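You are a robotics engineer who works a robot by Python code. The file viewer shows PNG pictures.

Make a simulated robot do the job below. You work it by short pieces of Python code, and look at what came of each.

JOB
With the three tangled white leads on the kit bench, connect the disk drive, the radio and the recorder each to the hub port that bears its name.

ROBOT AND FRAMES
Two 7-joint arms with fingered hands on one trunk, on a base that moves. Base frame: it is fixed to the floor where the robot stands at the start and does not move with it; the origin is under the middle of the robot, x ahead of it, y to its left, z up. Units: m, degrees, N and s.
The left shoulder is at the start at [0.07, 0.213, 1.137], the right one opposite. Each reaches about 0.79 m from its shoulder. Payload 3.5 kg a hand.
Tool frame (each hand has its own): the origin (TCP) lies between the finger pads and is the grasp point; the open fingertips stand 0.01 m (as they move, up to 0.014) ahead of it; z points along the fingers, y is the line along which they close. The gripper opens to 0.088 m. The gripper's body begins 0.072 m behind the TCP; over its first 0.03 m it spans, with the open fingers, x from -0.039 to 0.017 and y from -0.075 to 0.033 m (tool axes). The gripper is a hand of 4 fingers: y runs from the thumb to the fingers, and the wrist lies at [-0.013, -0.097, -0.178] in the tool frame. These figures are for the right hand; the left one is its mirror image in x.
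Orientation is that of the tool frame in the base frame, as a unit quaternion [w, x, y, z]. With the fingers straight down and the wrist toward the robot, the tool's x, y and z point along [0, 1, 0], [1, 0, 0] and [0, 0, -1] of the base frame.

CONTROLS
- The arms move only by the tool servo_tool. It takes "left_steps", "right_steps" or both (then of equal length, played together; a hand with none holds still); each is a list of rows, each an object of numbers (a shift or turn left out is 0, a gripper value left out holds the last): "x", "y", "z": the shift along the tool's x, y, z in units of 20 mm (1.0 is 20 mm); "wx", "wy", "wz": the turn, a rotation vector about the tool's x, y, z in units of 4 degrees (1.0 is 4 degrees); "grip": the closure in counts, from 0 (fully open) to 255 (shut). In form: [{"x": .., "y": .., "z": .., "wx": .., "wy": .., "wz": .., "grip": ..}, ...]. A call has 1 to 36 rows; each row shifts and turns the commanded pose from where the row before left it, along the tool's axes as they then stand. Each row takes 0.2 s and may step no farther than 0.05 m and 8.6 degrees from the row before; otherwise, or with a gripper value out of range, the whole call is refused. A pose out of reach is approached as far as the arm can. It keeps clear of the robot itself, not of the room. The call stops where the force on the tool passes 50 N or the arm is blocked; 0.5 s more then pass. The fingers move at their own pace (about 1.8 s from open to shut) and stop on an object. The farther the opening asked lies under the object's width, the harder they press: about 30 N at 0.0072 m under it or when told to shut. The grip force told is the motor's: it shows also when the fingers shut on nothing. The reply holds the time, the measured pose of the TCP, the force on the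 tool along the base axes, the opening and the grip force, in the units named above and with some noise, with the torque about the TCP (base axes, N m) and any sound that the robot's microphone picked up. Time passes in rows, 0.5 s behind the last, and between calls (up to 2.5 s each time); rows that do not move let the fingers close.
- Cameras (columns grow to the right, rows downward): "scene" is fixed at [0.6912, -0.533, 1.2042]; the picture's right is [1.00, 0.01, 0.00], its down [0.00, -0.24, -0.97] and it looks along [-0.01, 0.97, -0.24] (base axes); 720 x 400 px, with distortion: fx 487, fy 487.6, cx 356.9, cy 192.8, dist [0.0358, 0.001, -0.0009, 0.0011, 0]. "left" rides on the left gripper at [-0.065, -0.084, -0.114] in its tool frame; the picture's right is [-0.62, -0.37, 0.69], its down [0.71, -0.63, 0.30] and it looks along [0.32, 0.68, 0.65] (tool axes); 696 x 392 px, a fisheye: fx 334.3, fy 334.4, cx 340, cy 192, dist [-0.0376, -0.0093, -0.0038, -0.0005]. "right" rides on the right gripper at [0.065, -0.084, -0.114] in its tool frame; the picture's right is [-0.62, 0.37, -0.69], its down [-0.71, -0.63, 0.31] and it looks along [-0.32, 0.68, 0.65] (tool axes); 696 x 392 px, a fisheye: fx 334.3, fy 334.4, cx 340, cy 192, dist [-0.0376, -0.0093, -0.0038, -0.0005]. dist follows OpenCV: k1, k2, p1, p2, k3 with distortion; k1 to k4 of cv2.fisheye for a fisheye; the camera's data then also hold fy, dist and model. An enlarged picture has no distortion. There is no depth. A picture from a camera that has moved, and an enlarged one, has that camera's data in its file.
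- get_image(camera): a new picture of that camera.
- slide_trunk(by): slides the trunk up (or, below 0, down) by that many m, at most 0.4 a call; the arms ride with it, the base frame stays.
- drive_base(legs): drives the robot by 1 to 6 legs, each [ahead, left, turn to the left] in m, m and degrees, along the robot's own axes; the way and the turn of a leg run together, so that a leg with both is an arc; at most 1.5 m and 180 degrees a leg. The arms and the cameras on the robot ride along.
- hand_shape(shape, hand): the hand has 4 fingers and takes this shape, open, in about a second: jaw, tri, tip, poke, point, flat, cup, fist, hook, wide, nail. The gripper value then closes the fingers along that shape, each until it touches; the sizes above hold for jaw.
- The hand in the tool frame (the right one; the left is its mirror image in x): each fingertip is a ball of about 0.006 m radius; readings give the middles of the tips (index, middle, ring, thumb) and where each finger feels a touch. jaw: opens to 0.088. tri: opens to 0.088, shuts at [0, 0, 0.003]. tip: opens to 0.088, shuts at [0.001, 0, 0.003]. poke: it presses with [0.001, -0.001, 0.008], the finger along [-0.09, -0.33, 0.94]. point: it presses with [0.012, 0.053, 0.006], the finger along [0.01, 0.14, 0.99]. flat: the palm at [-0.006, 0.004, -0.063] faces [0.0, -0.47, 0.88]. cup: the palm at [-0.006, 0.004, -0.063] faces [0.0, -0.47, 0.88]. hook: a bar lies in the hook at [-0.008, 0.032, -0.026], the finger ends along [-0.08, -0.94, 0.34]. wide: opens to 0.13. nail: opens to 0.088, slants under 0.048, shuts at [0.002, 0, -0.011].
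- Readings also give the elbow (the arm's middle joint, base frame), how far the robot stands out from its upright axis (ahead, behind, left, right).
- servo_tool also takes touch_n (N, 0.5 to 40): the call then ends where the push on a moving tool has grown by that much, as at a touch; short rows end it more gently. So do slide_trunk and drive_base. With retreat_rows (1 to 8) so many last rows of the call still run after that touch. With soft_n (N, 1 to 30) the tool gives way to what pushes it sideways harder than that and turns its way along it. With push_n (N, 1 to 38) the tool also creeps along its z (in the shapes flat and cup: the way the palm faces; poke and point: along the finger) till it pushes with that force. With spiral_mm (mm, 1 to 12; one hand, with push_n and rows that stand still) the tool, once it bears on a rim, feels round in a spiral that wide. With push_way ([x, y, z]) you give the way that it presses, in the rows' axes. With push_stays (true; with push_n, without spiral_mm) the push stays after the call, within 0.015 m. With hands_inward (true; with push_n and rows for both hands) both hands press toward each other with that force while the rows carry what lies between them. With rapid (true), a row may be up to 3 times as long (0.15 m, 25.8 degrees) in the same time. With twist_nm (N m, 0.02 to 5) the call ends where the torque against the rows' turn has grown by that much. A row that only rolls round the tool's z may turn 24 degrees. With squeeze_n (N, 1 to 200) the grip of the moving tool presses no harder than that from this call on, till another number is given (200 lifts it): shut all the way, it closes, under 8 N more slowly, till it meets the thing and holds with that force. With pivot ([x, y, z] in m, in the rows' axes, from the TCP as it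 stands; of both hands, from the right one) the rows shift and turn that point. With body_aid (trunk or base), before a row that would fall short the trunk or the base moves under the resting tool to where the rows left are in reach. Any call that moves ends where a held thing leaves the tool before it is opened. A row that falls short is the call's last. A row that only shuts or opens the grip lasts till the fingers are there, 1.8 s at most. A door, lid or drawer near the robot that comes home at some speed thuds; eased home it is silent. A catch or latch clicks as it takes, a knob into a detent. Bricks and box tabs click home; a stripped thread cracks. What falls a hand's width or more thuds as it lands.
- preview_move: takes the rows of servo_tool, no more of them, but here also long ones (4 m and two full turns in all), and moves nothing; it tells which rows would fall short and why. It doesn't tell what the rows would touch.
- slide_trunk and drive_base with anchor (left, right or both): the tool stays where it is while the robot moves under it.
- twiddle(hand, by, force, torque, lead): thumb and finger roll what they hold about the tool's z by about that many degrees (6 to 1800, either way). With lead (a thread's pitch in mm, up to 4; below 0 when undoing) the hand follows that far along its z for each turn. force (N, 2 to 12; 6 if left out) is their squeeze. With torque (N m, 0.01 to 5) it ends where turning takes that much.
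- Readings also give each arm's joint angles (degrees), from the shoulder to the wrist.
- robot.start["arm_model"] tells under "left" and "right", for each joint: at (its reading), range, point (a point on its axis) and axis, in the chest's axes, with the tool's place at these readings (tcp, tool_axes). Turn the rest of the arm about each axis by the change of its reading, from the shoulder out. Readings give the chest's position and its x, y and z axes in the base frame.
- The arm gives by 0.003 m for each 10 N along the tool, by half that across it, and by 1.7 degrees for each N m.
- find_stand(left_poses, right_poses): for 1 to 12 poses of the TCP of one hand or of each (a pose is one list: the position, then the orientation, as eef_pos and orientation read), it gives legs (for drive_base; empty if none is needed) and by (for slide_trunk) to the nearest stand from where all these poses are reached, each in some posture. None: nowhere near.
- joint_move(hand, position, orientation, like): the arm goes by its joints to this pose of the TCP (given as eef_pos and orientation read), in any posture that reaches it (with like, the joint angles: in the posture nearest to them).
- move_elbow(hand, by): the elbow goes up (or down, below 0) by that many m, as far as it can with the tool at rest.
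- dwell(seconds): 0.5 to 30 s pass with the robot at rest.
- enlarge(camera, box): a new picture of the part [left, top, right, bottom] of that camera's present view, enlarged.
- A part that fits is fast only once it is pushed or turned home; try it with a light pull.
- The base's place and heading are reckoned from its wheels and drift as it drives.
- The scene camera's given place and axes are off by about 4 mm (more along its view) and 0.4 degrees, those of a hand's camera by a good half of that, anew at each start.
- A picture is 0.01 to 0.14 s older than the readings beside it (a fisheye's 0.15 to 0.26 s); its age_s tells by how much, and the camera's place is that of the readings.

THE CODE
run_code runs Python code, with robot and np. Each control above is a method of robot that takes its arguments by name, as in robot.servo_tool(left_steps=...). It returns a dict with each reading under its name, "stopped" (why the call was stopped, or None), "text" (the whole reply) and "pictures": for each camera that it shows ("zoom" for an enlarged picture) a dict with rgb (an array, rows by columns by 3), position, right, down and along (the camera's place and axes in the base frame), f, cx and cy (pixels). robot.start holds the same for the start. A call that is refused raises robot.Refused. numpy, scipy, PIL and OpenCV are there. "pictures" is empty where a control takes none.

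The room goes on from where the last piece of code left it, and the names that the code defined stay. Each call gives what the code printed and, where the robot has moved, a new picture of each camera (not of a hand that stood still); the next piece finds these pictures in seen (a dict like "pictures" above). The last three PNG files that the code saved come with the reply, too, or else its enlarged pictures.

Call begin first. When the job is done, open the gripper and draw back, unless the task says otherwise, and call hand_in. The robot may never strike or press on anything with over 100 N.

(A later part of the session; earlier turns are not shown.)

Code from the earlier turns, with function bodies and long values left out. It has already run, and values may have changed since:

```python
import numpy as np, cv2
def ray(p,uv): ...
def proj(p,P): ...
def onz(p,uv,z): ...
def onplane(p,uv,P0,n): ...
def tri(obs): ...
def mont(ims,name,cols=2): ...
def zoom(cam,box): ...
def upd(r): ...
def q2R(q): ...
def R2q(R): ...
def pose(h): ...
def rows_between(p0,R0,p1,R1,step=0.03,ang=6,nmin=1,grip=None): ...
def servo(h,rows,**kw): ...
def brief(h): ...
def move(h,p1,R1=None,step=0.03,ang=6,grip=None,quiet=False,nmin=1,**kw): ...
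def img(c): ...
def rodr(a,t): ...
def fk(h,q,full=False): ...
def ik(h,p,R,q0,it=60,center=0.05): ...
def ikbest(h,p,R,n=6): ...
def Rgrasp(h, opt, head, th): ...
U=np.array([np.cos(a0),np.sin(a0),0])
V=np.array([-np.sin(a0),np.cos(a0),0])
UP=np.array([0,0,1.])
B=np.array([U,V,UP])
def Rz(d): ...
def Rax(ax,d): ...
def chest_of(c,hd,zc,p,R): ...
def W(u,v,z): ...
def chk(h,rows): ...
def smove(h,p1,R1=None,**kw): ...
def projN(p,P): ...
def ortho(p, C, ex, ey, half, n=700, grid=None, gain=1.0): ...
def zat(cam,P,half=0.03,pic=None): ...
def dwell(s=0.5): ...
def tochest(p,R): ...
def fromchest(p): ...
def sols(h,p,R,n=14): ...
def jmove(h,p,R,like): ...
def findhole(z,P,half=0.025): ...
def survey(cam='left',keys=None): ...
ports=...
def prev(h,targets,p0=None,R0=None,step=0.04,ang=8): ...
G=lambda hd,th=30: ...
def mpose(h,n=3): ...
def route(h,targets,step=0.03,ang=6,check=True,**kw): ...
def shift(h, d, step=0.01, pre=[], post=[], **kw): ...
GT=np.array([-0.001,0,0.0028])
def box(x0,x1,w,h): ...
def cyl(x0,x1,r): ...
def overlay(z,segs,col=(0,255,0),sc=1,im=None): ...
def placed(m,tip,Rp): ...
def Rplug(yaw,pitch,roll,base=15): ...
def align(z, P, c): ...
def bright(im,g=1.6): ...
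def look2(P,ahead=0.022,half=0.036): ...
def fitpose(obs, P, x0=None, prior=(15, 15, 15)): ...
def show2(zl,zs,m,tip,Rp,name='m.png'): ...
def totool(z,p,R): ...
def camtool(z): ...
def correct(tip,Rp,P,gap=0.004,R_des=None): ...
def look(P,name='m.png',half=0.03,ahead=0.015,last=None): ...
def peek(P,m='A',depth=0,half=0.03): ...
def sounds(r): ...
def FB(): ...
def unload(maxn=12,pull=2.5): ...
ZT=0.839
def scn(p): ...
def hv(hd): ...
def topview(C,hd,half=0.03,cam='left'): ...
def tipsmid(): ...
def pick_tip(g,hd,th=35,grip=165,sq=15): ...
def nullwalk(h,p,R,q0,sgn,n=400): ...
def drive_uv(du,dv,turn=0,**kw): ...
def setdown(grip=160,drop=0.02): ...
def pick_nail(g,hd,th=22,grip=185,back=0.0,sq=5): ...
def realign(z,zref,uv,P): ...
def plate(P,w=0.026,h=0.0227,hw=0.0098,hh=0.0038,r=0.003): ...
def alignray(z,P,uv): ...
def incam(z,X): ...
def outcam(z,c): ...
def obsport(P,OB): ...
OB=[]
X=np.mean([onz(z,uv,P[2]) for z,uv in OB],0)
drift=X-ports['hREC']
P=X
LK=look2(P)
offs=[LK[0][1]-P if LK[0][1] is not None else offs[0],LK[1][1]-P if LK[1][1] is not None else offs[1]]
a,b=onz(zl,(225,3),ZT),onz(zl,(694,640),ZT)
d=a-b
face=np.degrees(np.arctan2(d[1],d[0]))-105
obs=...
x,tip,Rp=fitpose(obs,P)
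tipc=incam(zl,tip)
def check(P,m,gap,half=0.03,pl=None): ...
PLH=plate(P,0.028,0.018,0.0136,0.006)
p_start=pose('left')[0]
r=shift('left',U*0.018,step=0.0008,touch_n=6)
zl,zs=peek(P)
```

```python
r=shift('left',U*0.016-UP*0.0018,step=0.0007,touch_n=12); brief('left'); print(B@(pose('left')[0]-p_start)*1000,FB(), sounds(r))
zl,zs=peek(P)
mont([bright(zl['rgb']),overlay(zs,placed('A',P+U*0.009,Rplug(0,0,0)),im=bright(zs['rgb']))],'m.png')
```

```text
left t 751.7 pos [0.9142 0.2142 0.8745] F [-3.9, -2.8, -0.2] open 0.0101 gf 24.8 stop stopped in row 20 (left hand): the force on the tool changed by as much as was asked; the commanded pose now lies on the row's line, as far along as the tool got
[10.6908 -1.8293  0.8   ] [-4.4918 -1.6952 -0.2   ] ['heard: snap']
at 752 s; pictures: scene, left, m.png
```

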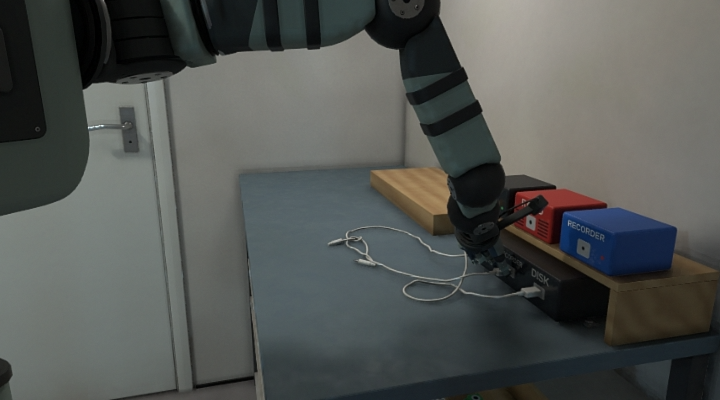

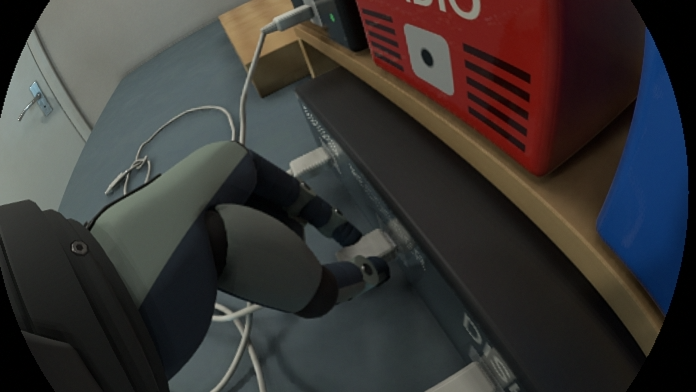

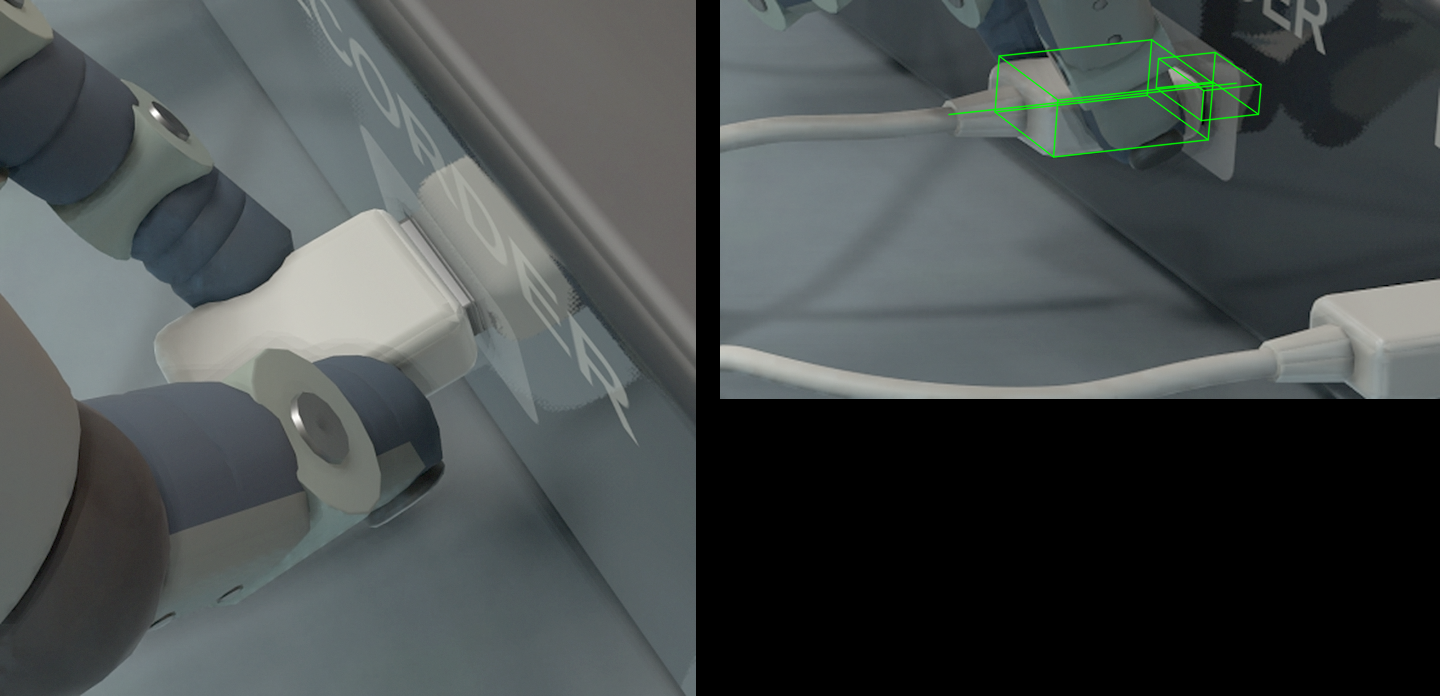

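```python
r=shift('left',U*0.010+V*0.0005,step=0.0006,touch_n=15); brief('left'); print(B@(pose('left')[0]-p_start)*1000,FB(), sounds(r))
zl,zs=peek(P)
mont([bright(zl['rgb']),overlay(zs,placed('A',P+U*0.009,Rplug(0,0,0)),im=bright(zs['rgb']))],'m.png')
```

```text
left t 758.2 pos [0.9201 0.2176 0.8761] F [-13.0, -3.7, 1.0] open 0.0097 gf 25.1 stop None
[17.2698 -0.0722  2.4   ] [-13.5147  -0.2093   1.    ] []
at 759 s; pictures: scene, left, m.png
```

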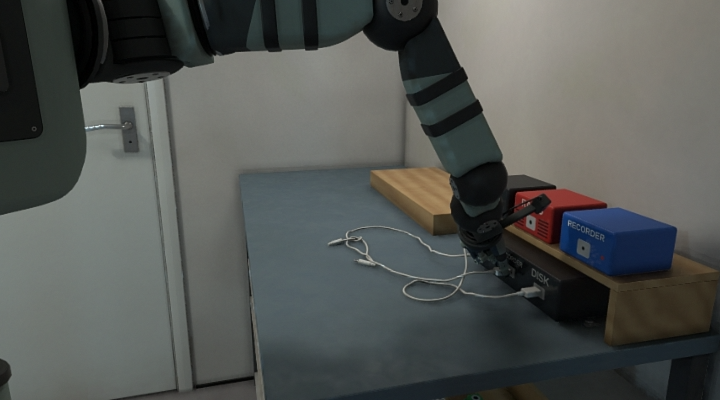

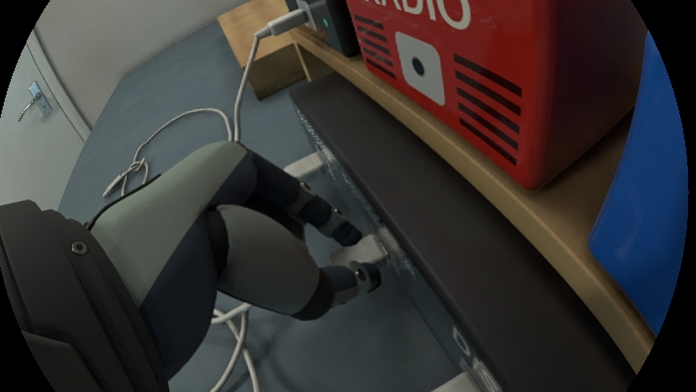

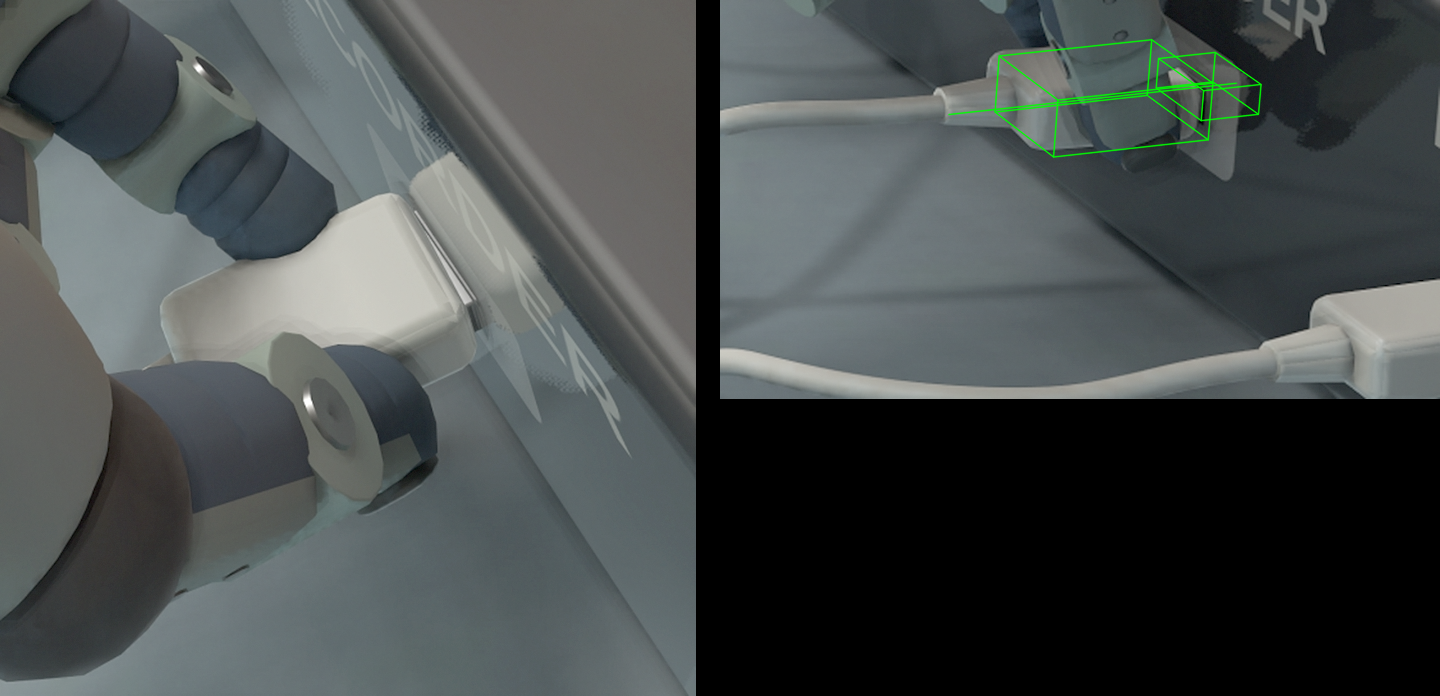

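```python
unload(pull=2.2)
shift('left',U*0.001,step=0.001)
servo('left',[{'grip':165}])
p,R=pose('left')
route('left',[(p-U*0.005+UP*0.022,R),(P-U*0.012+UP*0.03,G(15,35))],step=0.006,ang=3)
def gapview(k,half=0.016):
    Pk=ports[k]+drift; z=zat('left',Pk-U*0.004,0.022)
    return bright(ortho(z,Pk+UP*0.00225,-V,U,half,n=460,grid=0.002),1.6)
def scngap(k):
    Pk=ports[k]+drift; z=align(zat('scene',Pk+offs[1]-U*0.015,0.022),Pk,Pk+offs[1]); return z
ims=[]
for k in ('hRADIO','hREC','hDISK'):
    z=zat('left',ports[k]+drift-U*0.006,0.02); ims.append(cv2.resize(bright(z['rgb']),(470,470)))
mont(ims,'m.png',cols=3)
```

```text
[17.7 -0.4  2.5] [-11.8  -1.5   1.1] []
[17.2 -0.7  2.6] [-10.1  -1.2   0.7] []
[14.6 -0.5  0.9] [-4.1 -1.3  0.3] []
[14.2 -0.4  0.9] [-0.2 -2.   0.6] []
[14.2 -0.1  0.7] [ 2.2 -2.8  0.4] []
[14.2 -0.1  0.7] [ 2.6 -1.4 -1.1] []
[1, 2] every row is in reach
left t 774.4 pos [0.9201 0.2181 0.8995] F [-0.6, 0.1, -0.4] open 0.0319 gf 0.0 stop None
  err [-0.8 -0.2  1.5] 0.07 [108.5, 34.3, -3.9, 85.7, 47.9, 8.6, 104.3]
at 777 s; pictures: scene, left, m.png
```

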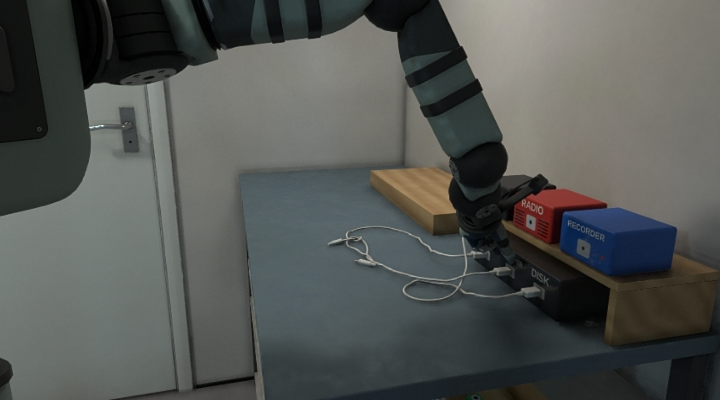

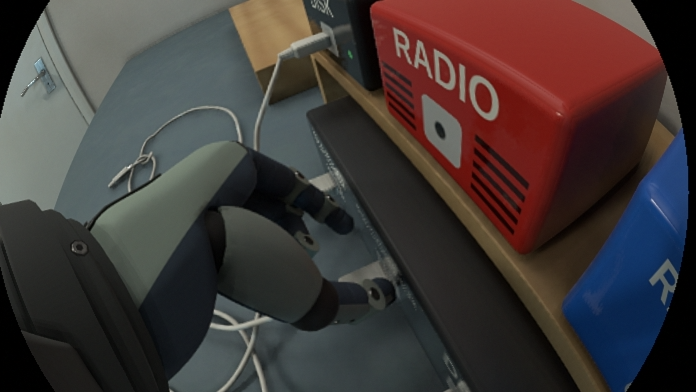

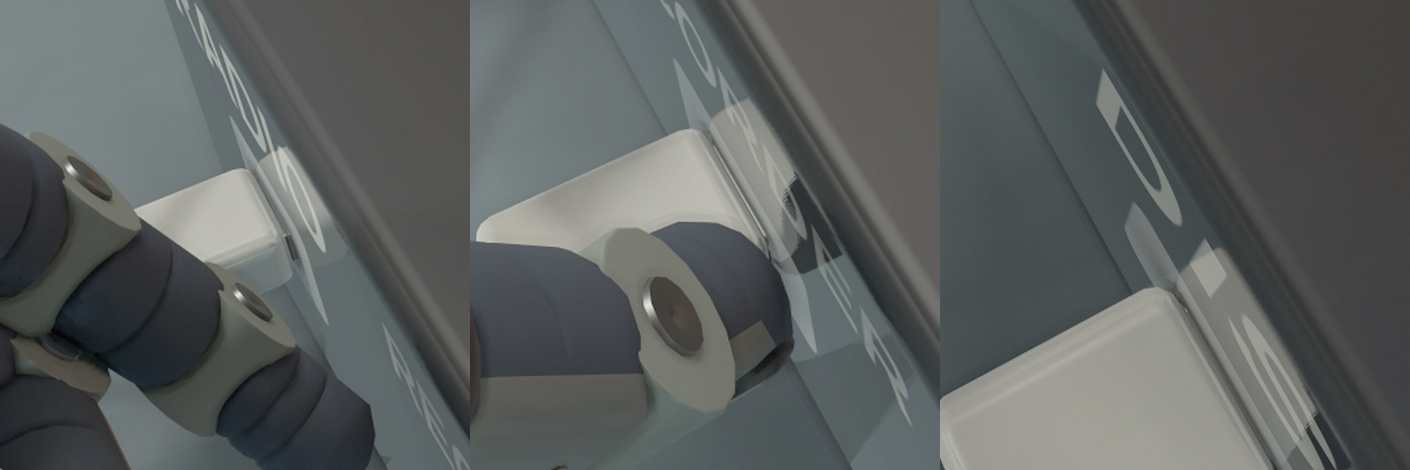

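```python
def sz(k):
    Pk=ports[k]+drift; return zat('scene',Pk+offs[1]-U*0.018,0.024)
before={k:sz(k) for k in ('hRADIO','hREC','hDISK')}
R35=G(14.3,35)
t=P-U*0.0185+UP*0.0005-R35@GT
route('left',[(t+UP*0.02,R35),(t,R35)],step=0.005)
r=servo('left',[{'grip':255},{},{}],squeeze_n=28); brief('left'); print(FB(),r.get('left_touch'))
p_start=pose('left')[0]
r=shift('left',U*0.014,step=0.0007,touch_n=19); brief('left'); print(B@(pose('left')[0]-p_start)*1000,FB(), sounds(r))
zl,zs=peek(P); k1=bright(zl['rgb'])
for i in range(8):
    if FB()[0]>-1.0: break
    shift('left',-U*(0.002 if FB()[0]<-4 else 0.001),step=0.001,post=[{},{}])
servo('left',[{'grip':165}])
p,R=pose('left')
route('left',[(p-U*0.003+UP*0.03,R)],step=0.006,ang=3)
after=sz('hREC')
mont([k1,np.vstack([bright(before['hREC']['rgb'])[:348],bright(after['rgb'])[:348]])],'m.png')
```

```text
[1, 2] every row is in reach
left t 782.9 pos [0.9137 0.2166 0.8706] F [-0.1, 0.1, -0.3] open 0.0319 gf 0.0 stop None
  err [1.4 0.6 0.4] 0.39 [103.0, 34.1, -2.2, 83.9, 46.5, 10.5, 106.0]
left t 785.1 pos [0.9139 0.2161 0.8706] F [0.7, -0.8, 1.0] open 0.008 gf 27.9 stop None
[ 0.4691 -0.9539  1.    ] [[-0.0007, 0.0081, 0.003], None, None, [-0.0003, -0.0088, 0.0032]]
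left t 789.8 pos [0.9177 0.2153 0.8699] F [-14.8, -5.0, 2.2] open 0.0077 gf 28.0 stop None
[ 3.4635 -1.7563 -0.7   ] [-15.5898  -0.9991   2.2   ] []
[1] every row is in reach
left t 803.7 pos [0.9111 0.2176 0.8976] F [-0.5, 0.4, -0.9] open 0.0302 gf 0.2 stop None
  err [-1.1  2.5 -2.4] 0.0 [109.5, 34.9, -4.1, 88.6, 48.0, 11.1, 104.9]
at 804 s; pictures: scene, left, m.png
```

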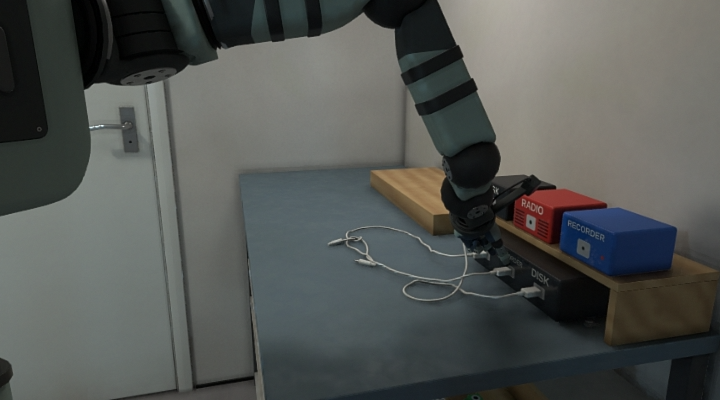

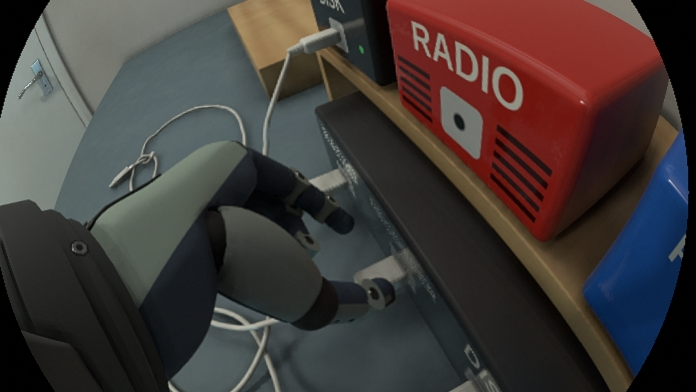

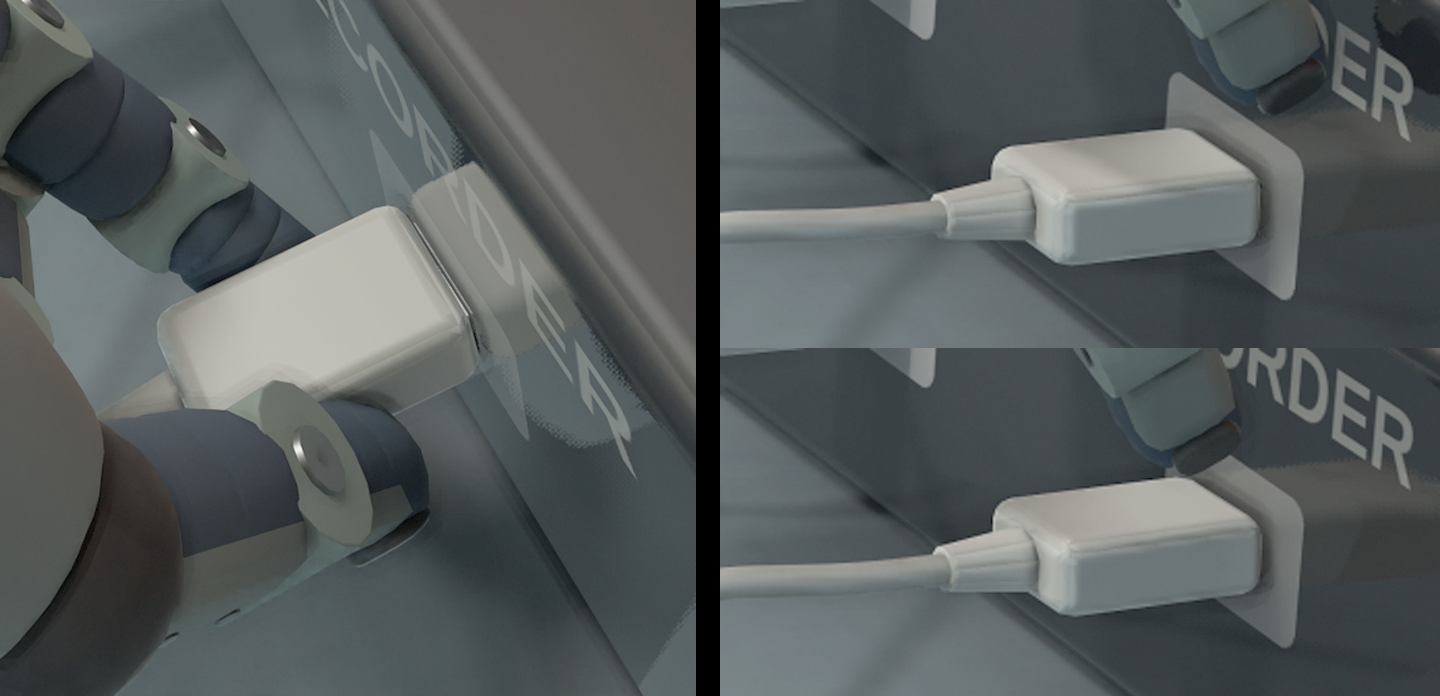

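```python
route('left',[(P-U*0.06+UP*0.06-V*0.02,G(15,35))],step=0.01)
ims=[]
for k in ('hRADIO','hREC','hDISK'):
    Pk=ports[k]+drift; z=zat('scene',Pk+offs[1]-U*0.003,0.016)
    z=align(z,Pk,Pk+offs[1])
    ims.append(bright(ortho(z,Pk-V*0.008,U,UP,0.018,n=470),1.7))
mont(ims,'m.png',cols=3)
```

```text
[2] every row is in reach
left t 809.3 pos [0.8794 0.1848 0.9292] F [-0.1, 0.0, -0.3] open 0.0302 gf 0.0 stop None
  err [-0.3 -1.7  1.2] 0.16 [117.5, 32.2, -2.9, 101.5, 55.0, 12.0, 112.1]
at 811 s; pictures: scene, left, m.png
```

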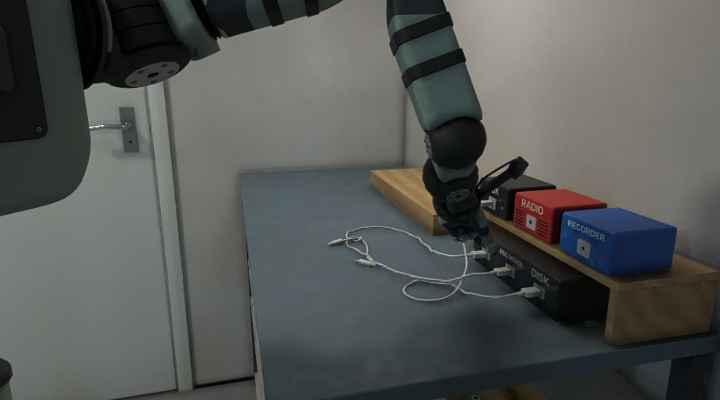

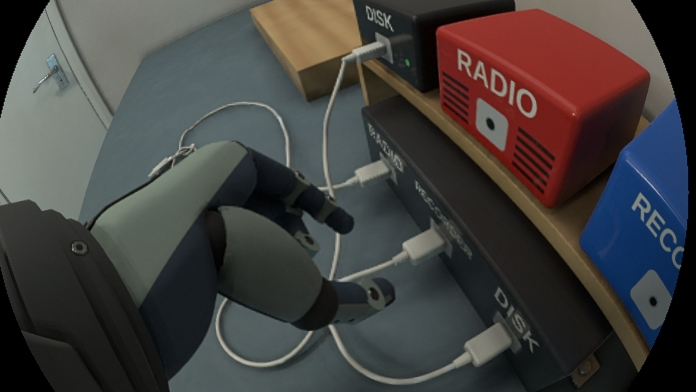

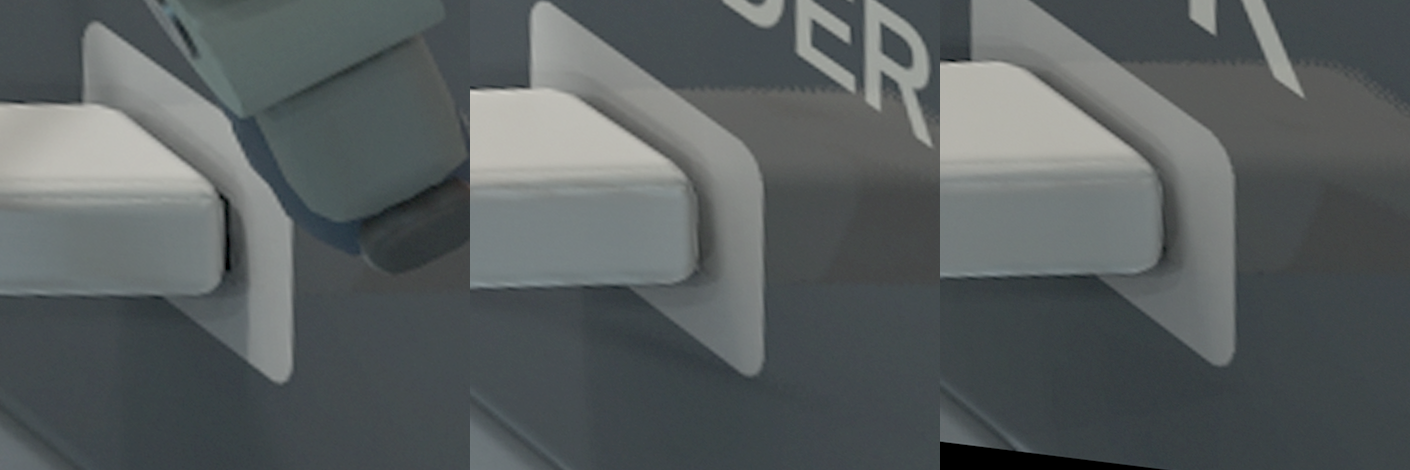

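```python
P=ports['hRADIO']+drift
t=P-U*0.0195+UP*0.0005-R35@GT
p,R=pose('left')
route('left',[(t+UP*0.028-V*0.075,R35)],step=0.008)
route('left',[(t+UP*0.026,R35)],step=0.005,touch_n=3)
print(FB())
zl,zs=peek(P,half=0.05)
```

```text
[2] every row is in reach
left t 815.7 pos [0.9114 0.2198 0.8993] F [-1.5, -0.1, 0.4] open 0.0302 gf 0.1 stop None
  err [ 1.4 -1.1  1.1] 0.21 [109.9, 35.3, -4.2, 88.6, 48.2, 10.7, 104.7]
[2] every row is in reach
left t 820.9 pos [0.891  0.2966 0.895 ] F [0.4, -0.5, -0.3] open 0.0303 gf 0.0 stop None
  err [ 0.5  3.3 -1.2] 0.41 [112.4, 43.8, -12.6, 88.8, 39.7, 17.0, 97.8]
[ 0.257  -0.5865 -0.3   ]
at 822 s; pictures: scene, left, m.png
```

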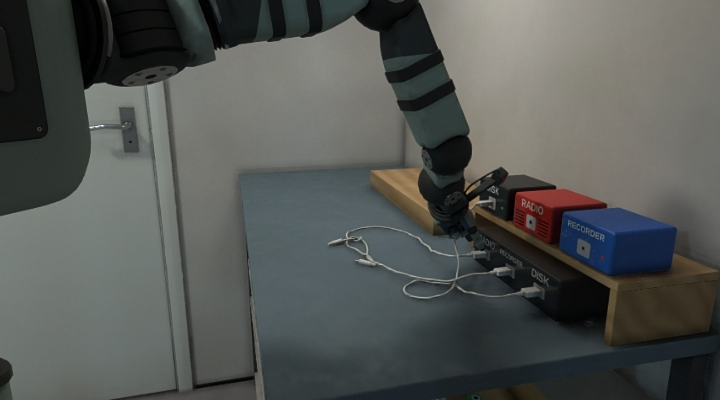

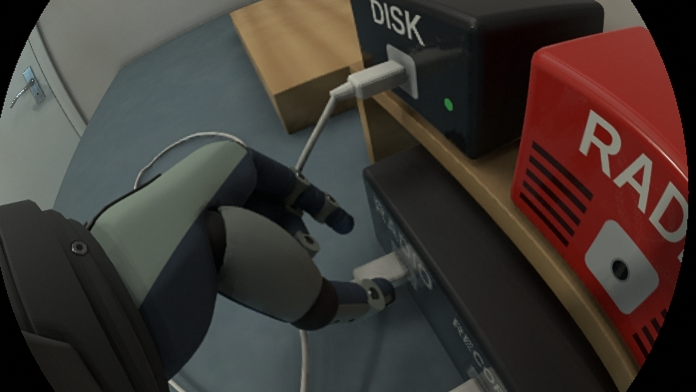

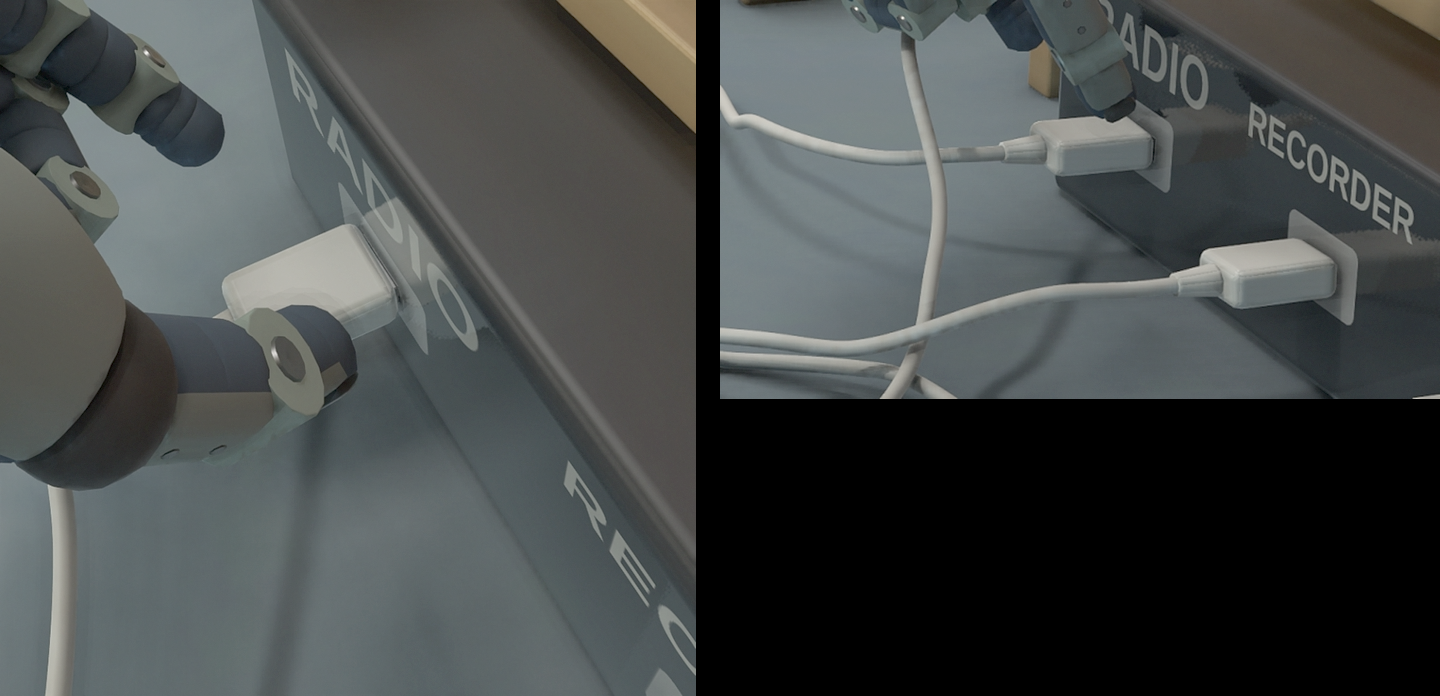

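```python
route('left',[(t,R35)],step=0.004,touch_n=3)
r=servo('left',[{'grip':255},{},{}],squeeze_n=28); brief('left'); print(FB(),r.get('left_touch'))
p_start=pose('left')[0]
r=shift('left',U*0.015,step=0.0007,touch_n=19); brief('left'); print(B@(pose('left')[0]-p_start)*1000,FB(), sounds(r))
zl,zs=peek(P); k1=cv2.resize(bright(zl['rgb']),(470,470))
for i in range(9):
    if FB()[0]>-1.0: break
    shift('left',-U*(0.002 if FB()[0]<-4 else 0.001),step=0.001,post=[{},{}])
servo('left',[{'grip':165}])
p,R=pose('left')
route('left',[(p-U*0.002+UP*0.028,R),(p-U*0.002+UP*0.03-V*0.08,R),(p-U*0.08+UP*0.09-V*0.09,R)],step=0.008,ang=3)
Pk=P; z=align(zat('scene',Pk+offs[1]-U*0.003,0.016),Pk,Pk+offs[1])
mont([k1,bright(ortho(z,Pk-V*0.008,U,UP,0.018,n=470),1.7)],'m.png')
```

```text
[1] every row is in reach
left t 827.0 pos [0.8898 0.291  0.8702] F [0.3, -0.3, 1.7] open 0.0316 gf 0.0 stop None
  err [-0.7 -2.3 -0. ] 0.27 [106.2, 43.7, -9.0, 85.4, 39.4, 16.5, 99.4]
left t 829.0 pos [0.8899 0.291  0.8697] F [0.2, -0.4, -0.1] open 0.0072 gf 27.5 stop None
[ 0.0897 -0.4381 -0.1   ] [[-0.0007, 0.0085, 0.004], None, None, [-0.0005, -0.0079, 0.0012]]
left t 833.9 pos [0.8961 0.2941 0.8721] F [-14.5, -6.3, 0.3] open 0.007 gf 27.9 stop None
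[6.7911 1.3897 2.4   ] [-15.6365  -2.3325   0.3   ] []
[1, 4, 7] every row is in reach
left t 851.0 pos [0.84   0.1849 0.9599] F [0.8, 0.0, 0.5] open 0.0298 gf 0.1 stop None
  err [-1.8  0.  -1.1] 0.0 [126.6, 31.9, -6.3, 114.8, 57.5, 15.4, 116.8]
at 851 s; pictures: scene, left, m.png
```

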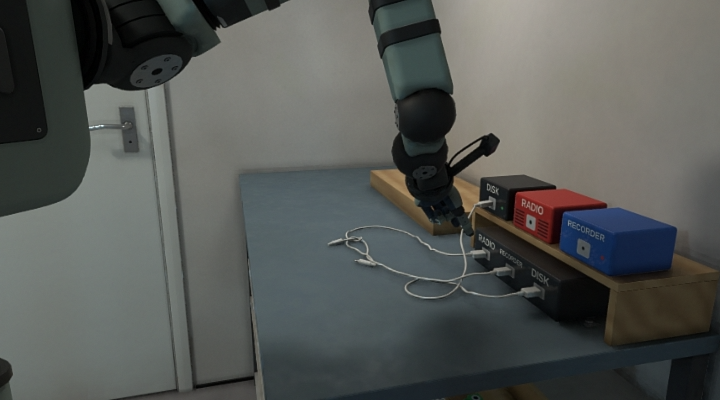

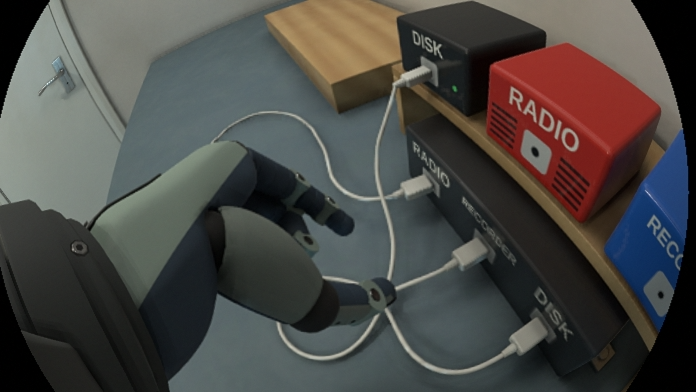

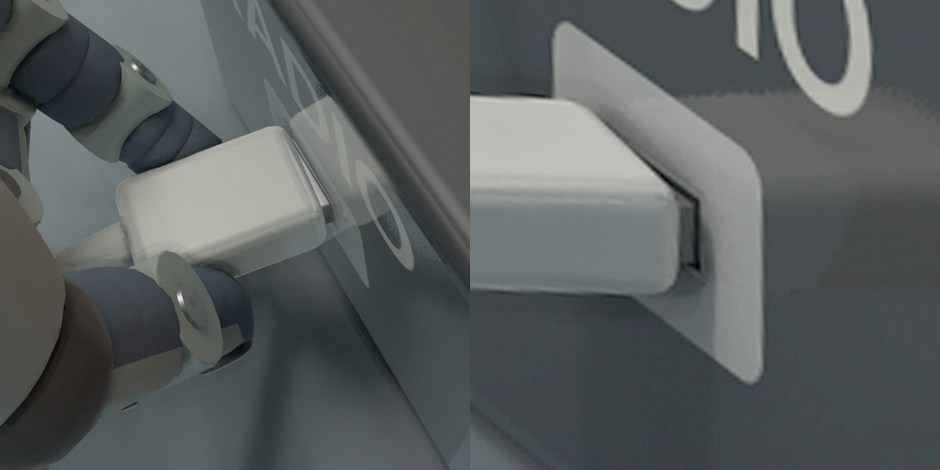

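```python
p,R=pose('left')
t=P-U*0.019+UP*0.0015-R35@GT
route('left',[(t+UP*0.028-V*0.075,R35),(t+UP*0.026,R35)],step=0.006)
route('left',[(t,R35)],step=0.004,touch_n=3)
zl,zs=peek(P,half=0.03)
mont([overlay(zl,plate(P,0.028,0.018,0.0136,0.006),im=bright(zl['rgb'])),overlay(zs,plate(P,0.028,0.018,0.0136,0.006),im=bright(zs['rgb']))],'m.png')
```

```text
[3, 5] every row is in reach
left t 861.5 pos [0.8928 0.2945 0.8995] F [0.2, 0.0, -0.2] open 0.0298 gf 0.1 stop None
  err [1.8 1.1 2.3] 0.35 [113.4, 43.3, -13.4, 89.0, 39.6, 16.2, 97.5]
[1] every row is in reach
left t 865.1 pos [0.8904 0.2935 0.8704] F [1.7, -0.1, 2.5] open 0.0338 gf 0.0 stop None
  err [-0.6  0.1 -0.8] 0.43 [106.7, 43.6, -9.8, 85.5, 38.6, 16.5, 98.9]
at 866 s; pictures: scene, left, m.png
```

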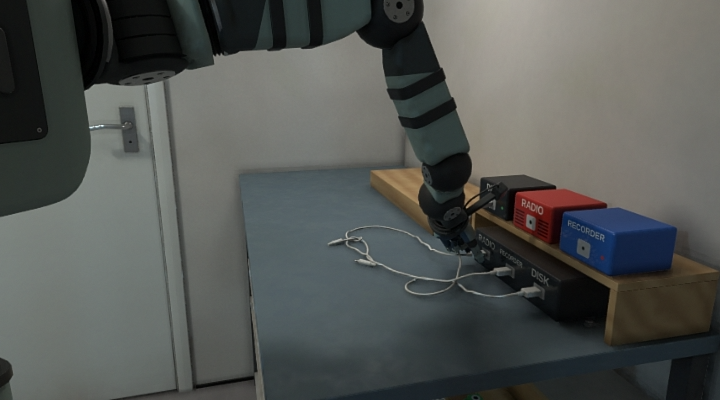

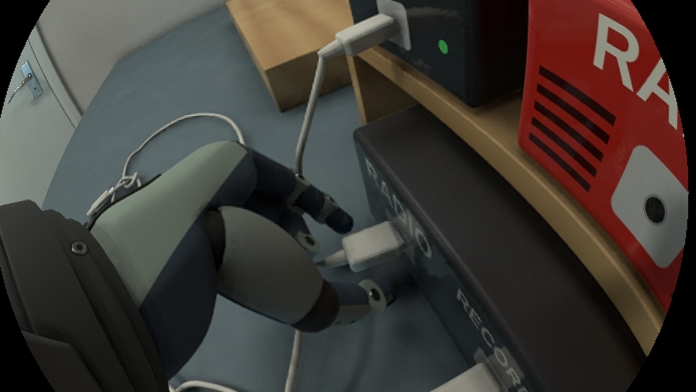

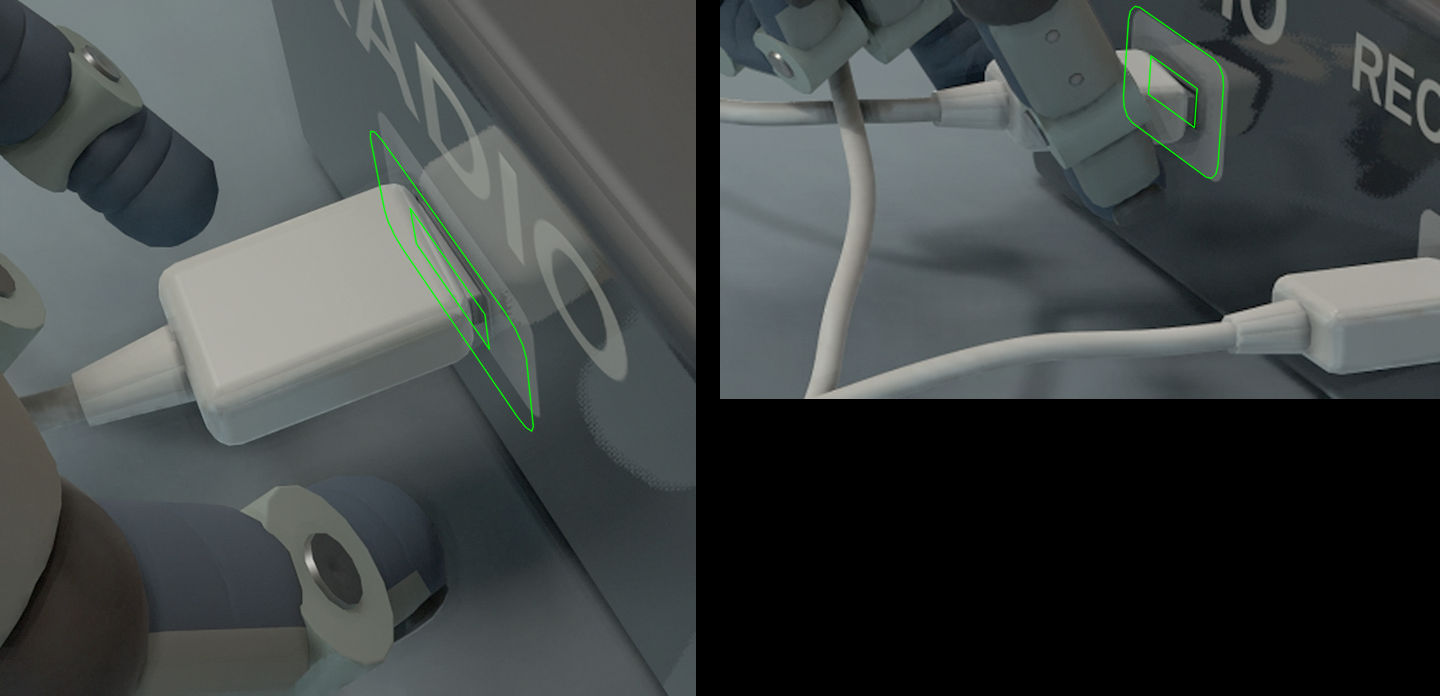

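```python
zl=alignray(zl,P,proj(zl,P)+np.array([7,-16.]))
obs=[(zl,(170,272),(-32.6,7.3,3.9),1),(zl,(396,186),(-9.9,7.3,3.9),1),(zl,(232,443),(-32.6,-7.4,-3.7),1),(zl,(469,357),(-9.9,-7.4,-3.7),1),(zl,(83,400),(-44.5,0,0),1),(zs,(218,107),(-44.5,0,0),1),(zs,(465,117),(-9.4,-7.4,0),1)]
x,tip,Rp=fitpose(obs,P,x0=np.array([8,0,0,0,0,0.]))
dwell(1.5); print(FB())
r=servo('left',[{'grip':255},{},{},{}],squeeze_n=28); print(FB(),r.get('left_touch'))
d=-(Rp@[-0.027,0,0]-Rplug(face,0,0)@[-0.027,0,0]); print('shift',B@d*1000)
p_start=pose('left')[0]
shift('left',d+U*0.003,step=0.0006,post=[{},{},{}]); print(FB())
r=shift('left',U*0.006,step=0.0006,post=[{},{},{}]); print(B@(pose('left')[0]-p_start)*1000,FB(), sounds(r))
zl,zs=peek(P)
```

```text
tip-port (u,v,z mm), yaw,pitch,roll: [ 7.7 -0.7 -0.3 -5.8 -0.7  6. ] sd [0.2 0.7 1.  0.9 1.3 4.9] res mm [ 0.5  0.1  0.4  0.1  0.8  0.1 -0.  -0.3  0.4  0.4 -1.2 -0.6 -0.6 -0.1]
[-0.5796  0.1553  1.    ]
[ 0.1484  0.1673 -0.1   ] [[0.0006, 0.0073, 0.0033], None, None, [0.0002, -0.0086, 0.0023]]
shift [-0.1368 -2.3746 -0.3165]
[-4.519   2.4532 -0.2   ]
[ 3.9913 -2.1047 -0.1   ] [-9.5627  2.5623  0.4   ] []
at 878 s; pictures: scene, left, m.png
```

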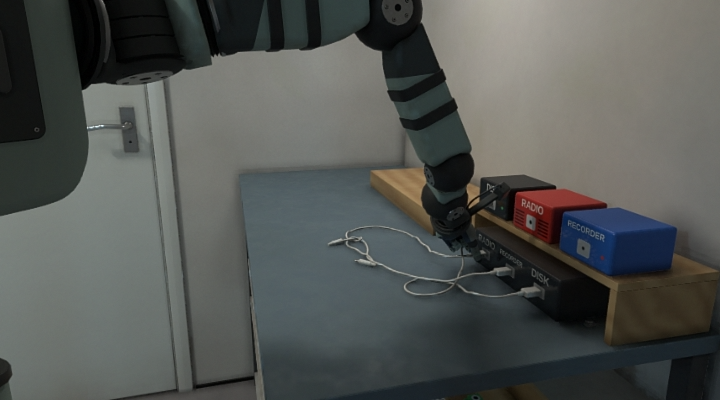

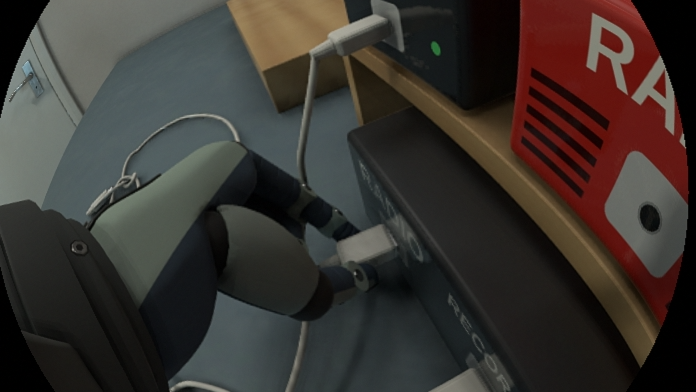

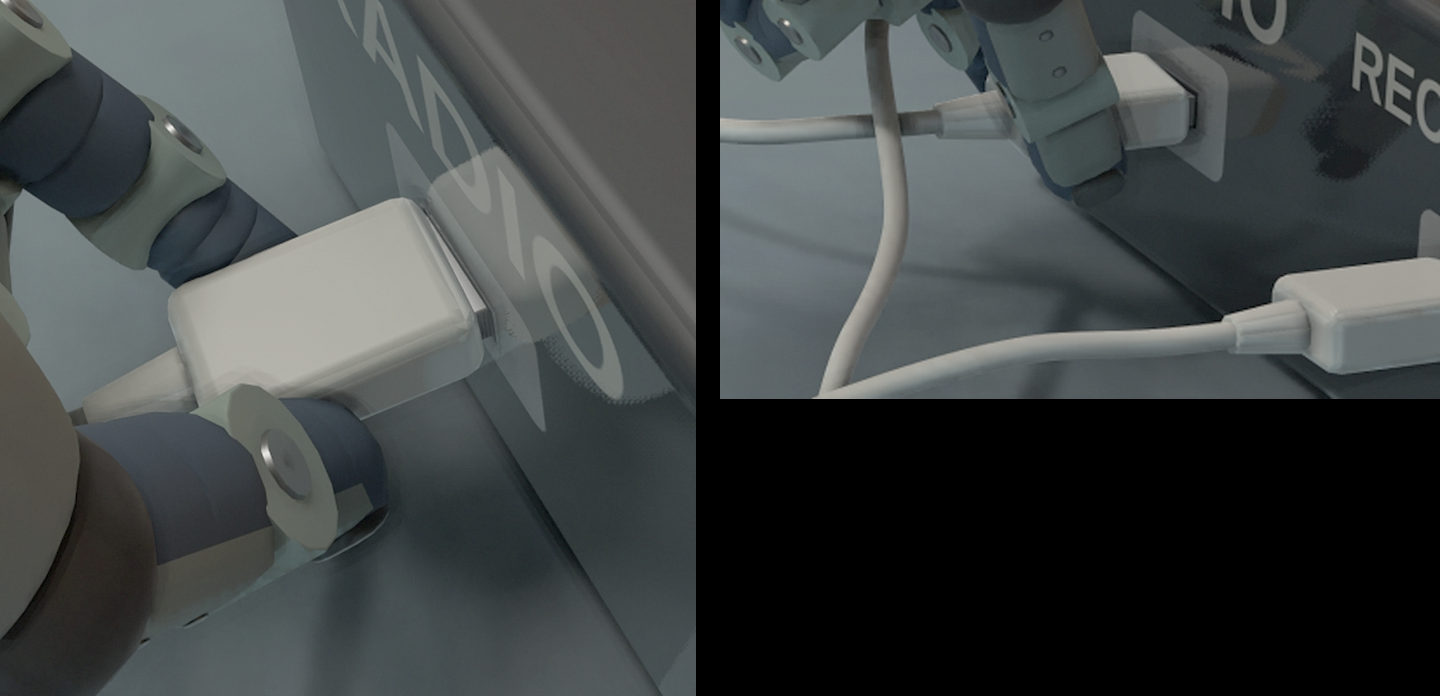

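```python
p,R=pose('left'); R1=Rz(3)@R
rows=rows_between(p,R,p-V*0.0028+U*0.002,R1,step=0.0005,ang=0.6)
r=servo('left',rows+[{},{},{}]); print(B@(pose('left')[0]-p_start)*1000,FB(), sounds(r))
zl,zs=peek(P)
mont([bright(zl['rgb']),overlay(zs,placed('A',P+U*0.0087,Rplug(0,0,0)),im=bright(zs['rgb']))],'m.png')
```

```text
[ 5.6472 -1.7202  0.2   ] [-11.0476   5.1343   0.9   ] []
at 883 s; pictures: scene, m.png
```

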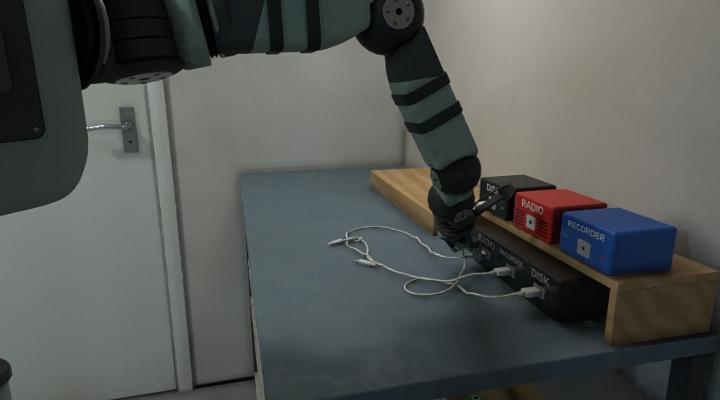

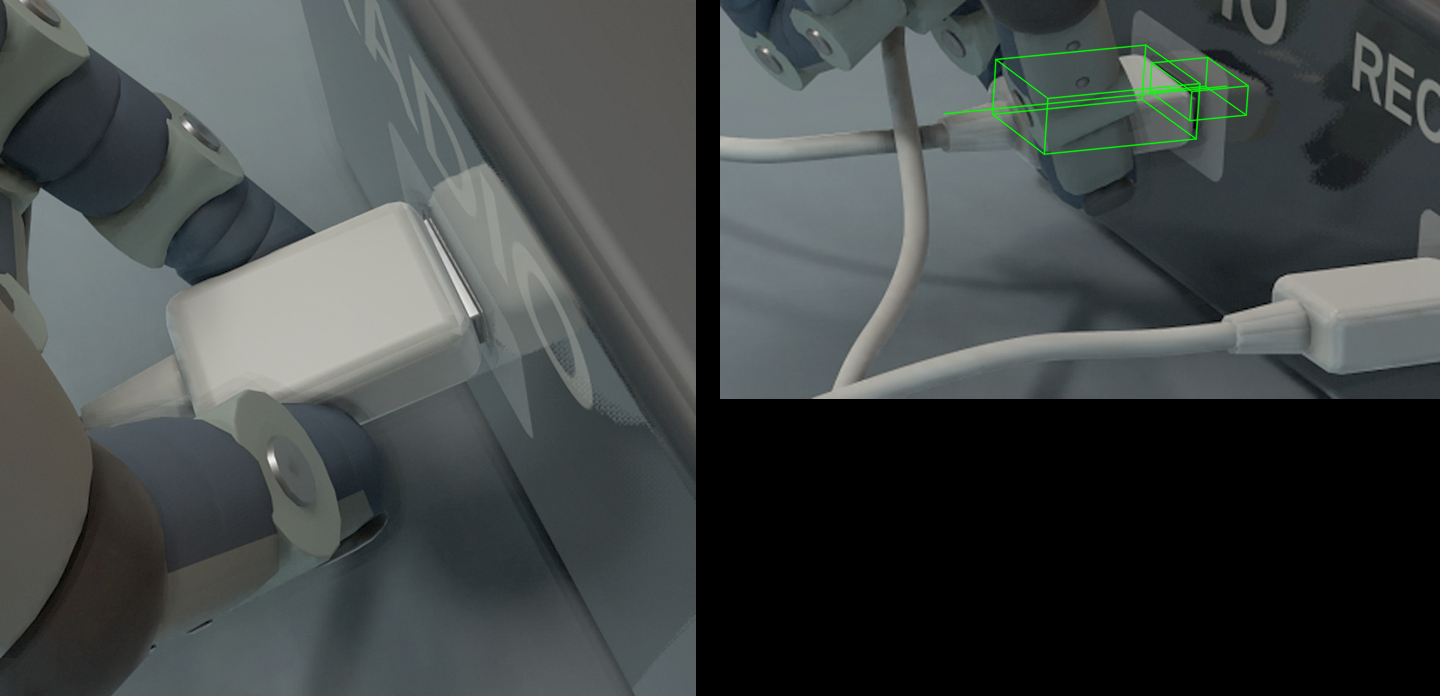

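```python
r=shift('left',UP*0.003+V*0.001+U*0.002,step=0.0005,post=[{},{},{}]); print(B@(pose('left')[0]-p_start)*1000,FB(), sounds(r))
zl,zs=peek(P)
mont([bright(zl['rgb']),overlay(zs,placed('A',P+U*0.0087,Rplug(0,0,0)),im=bright(zs['rgb']))],'m.png')
```

```text
[ 6.0886 -4.3231  2.3   ] [-11.2546   4.3615  -0.5   ] []
at 888 s; pictures: scene, m.png
```

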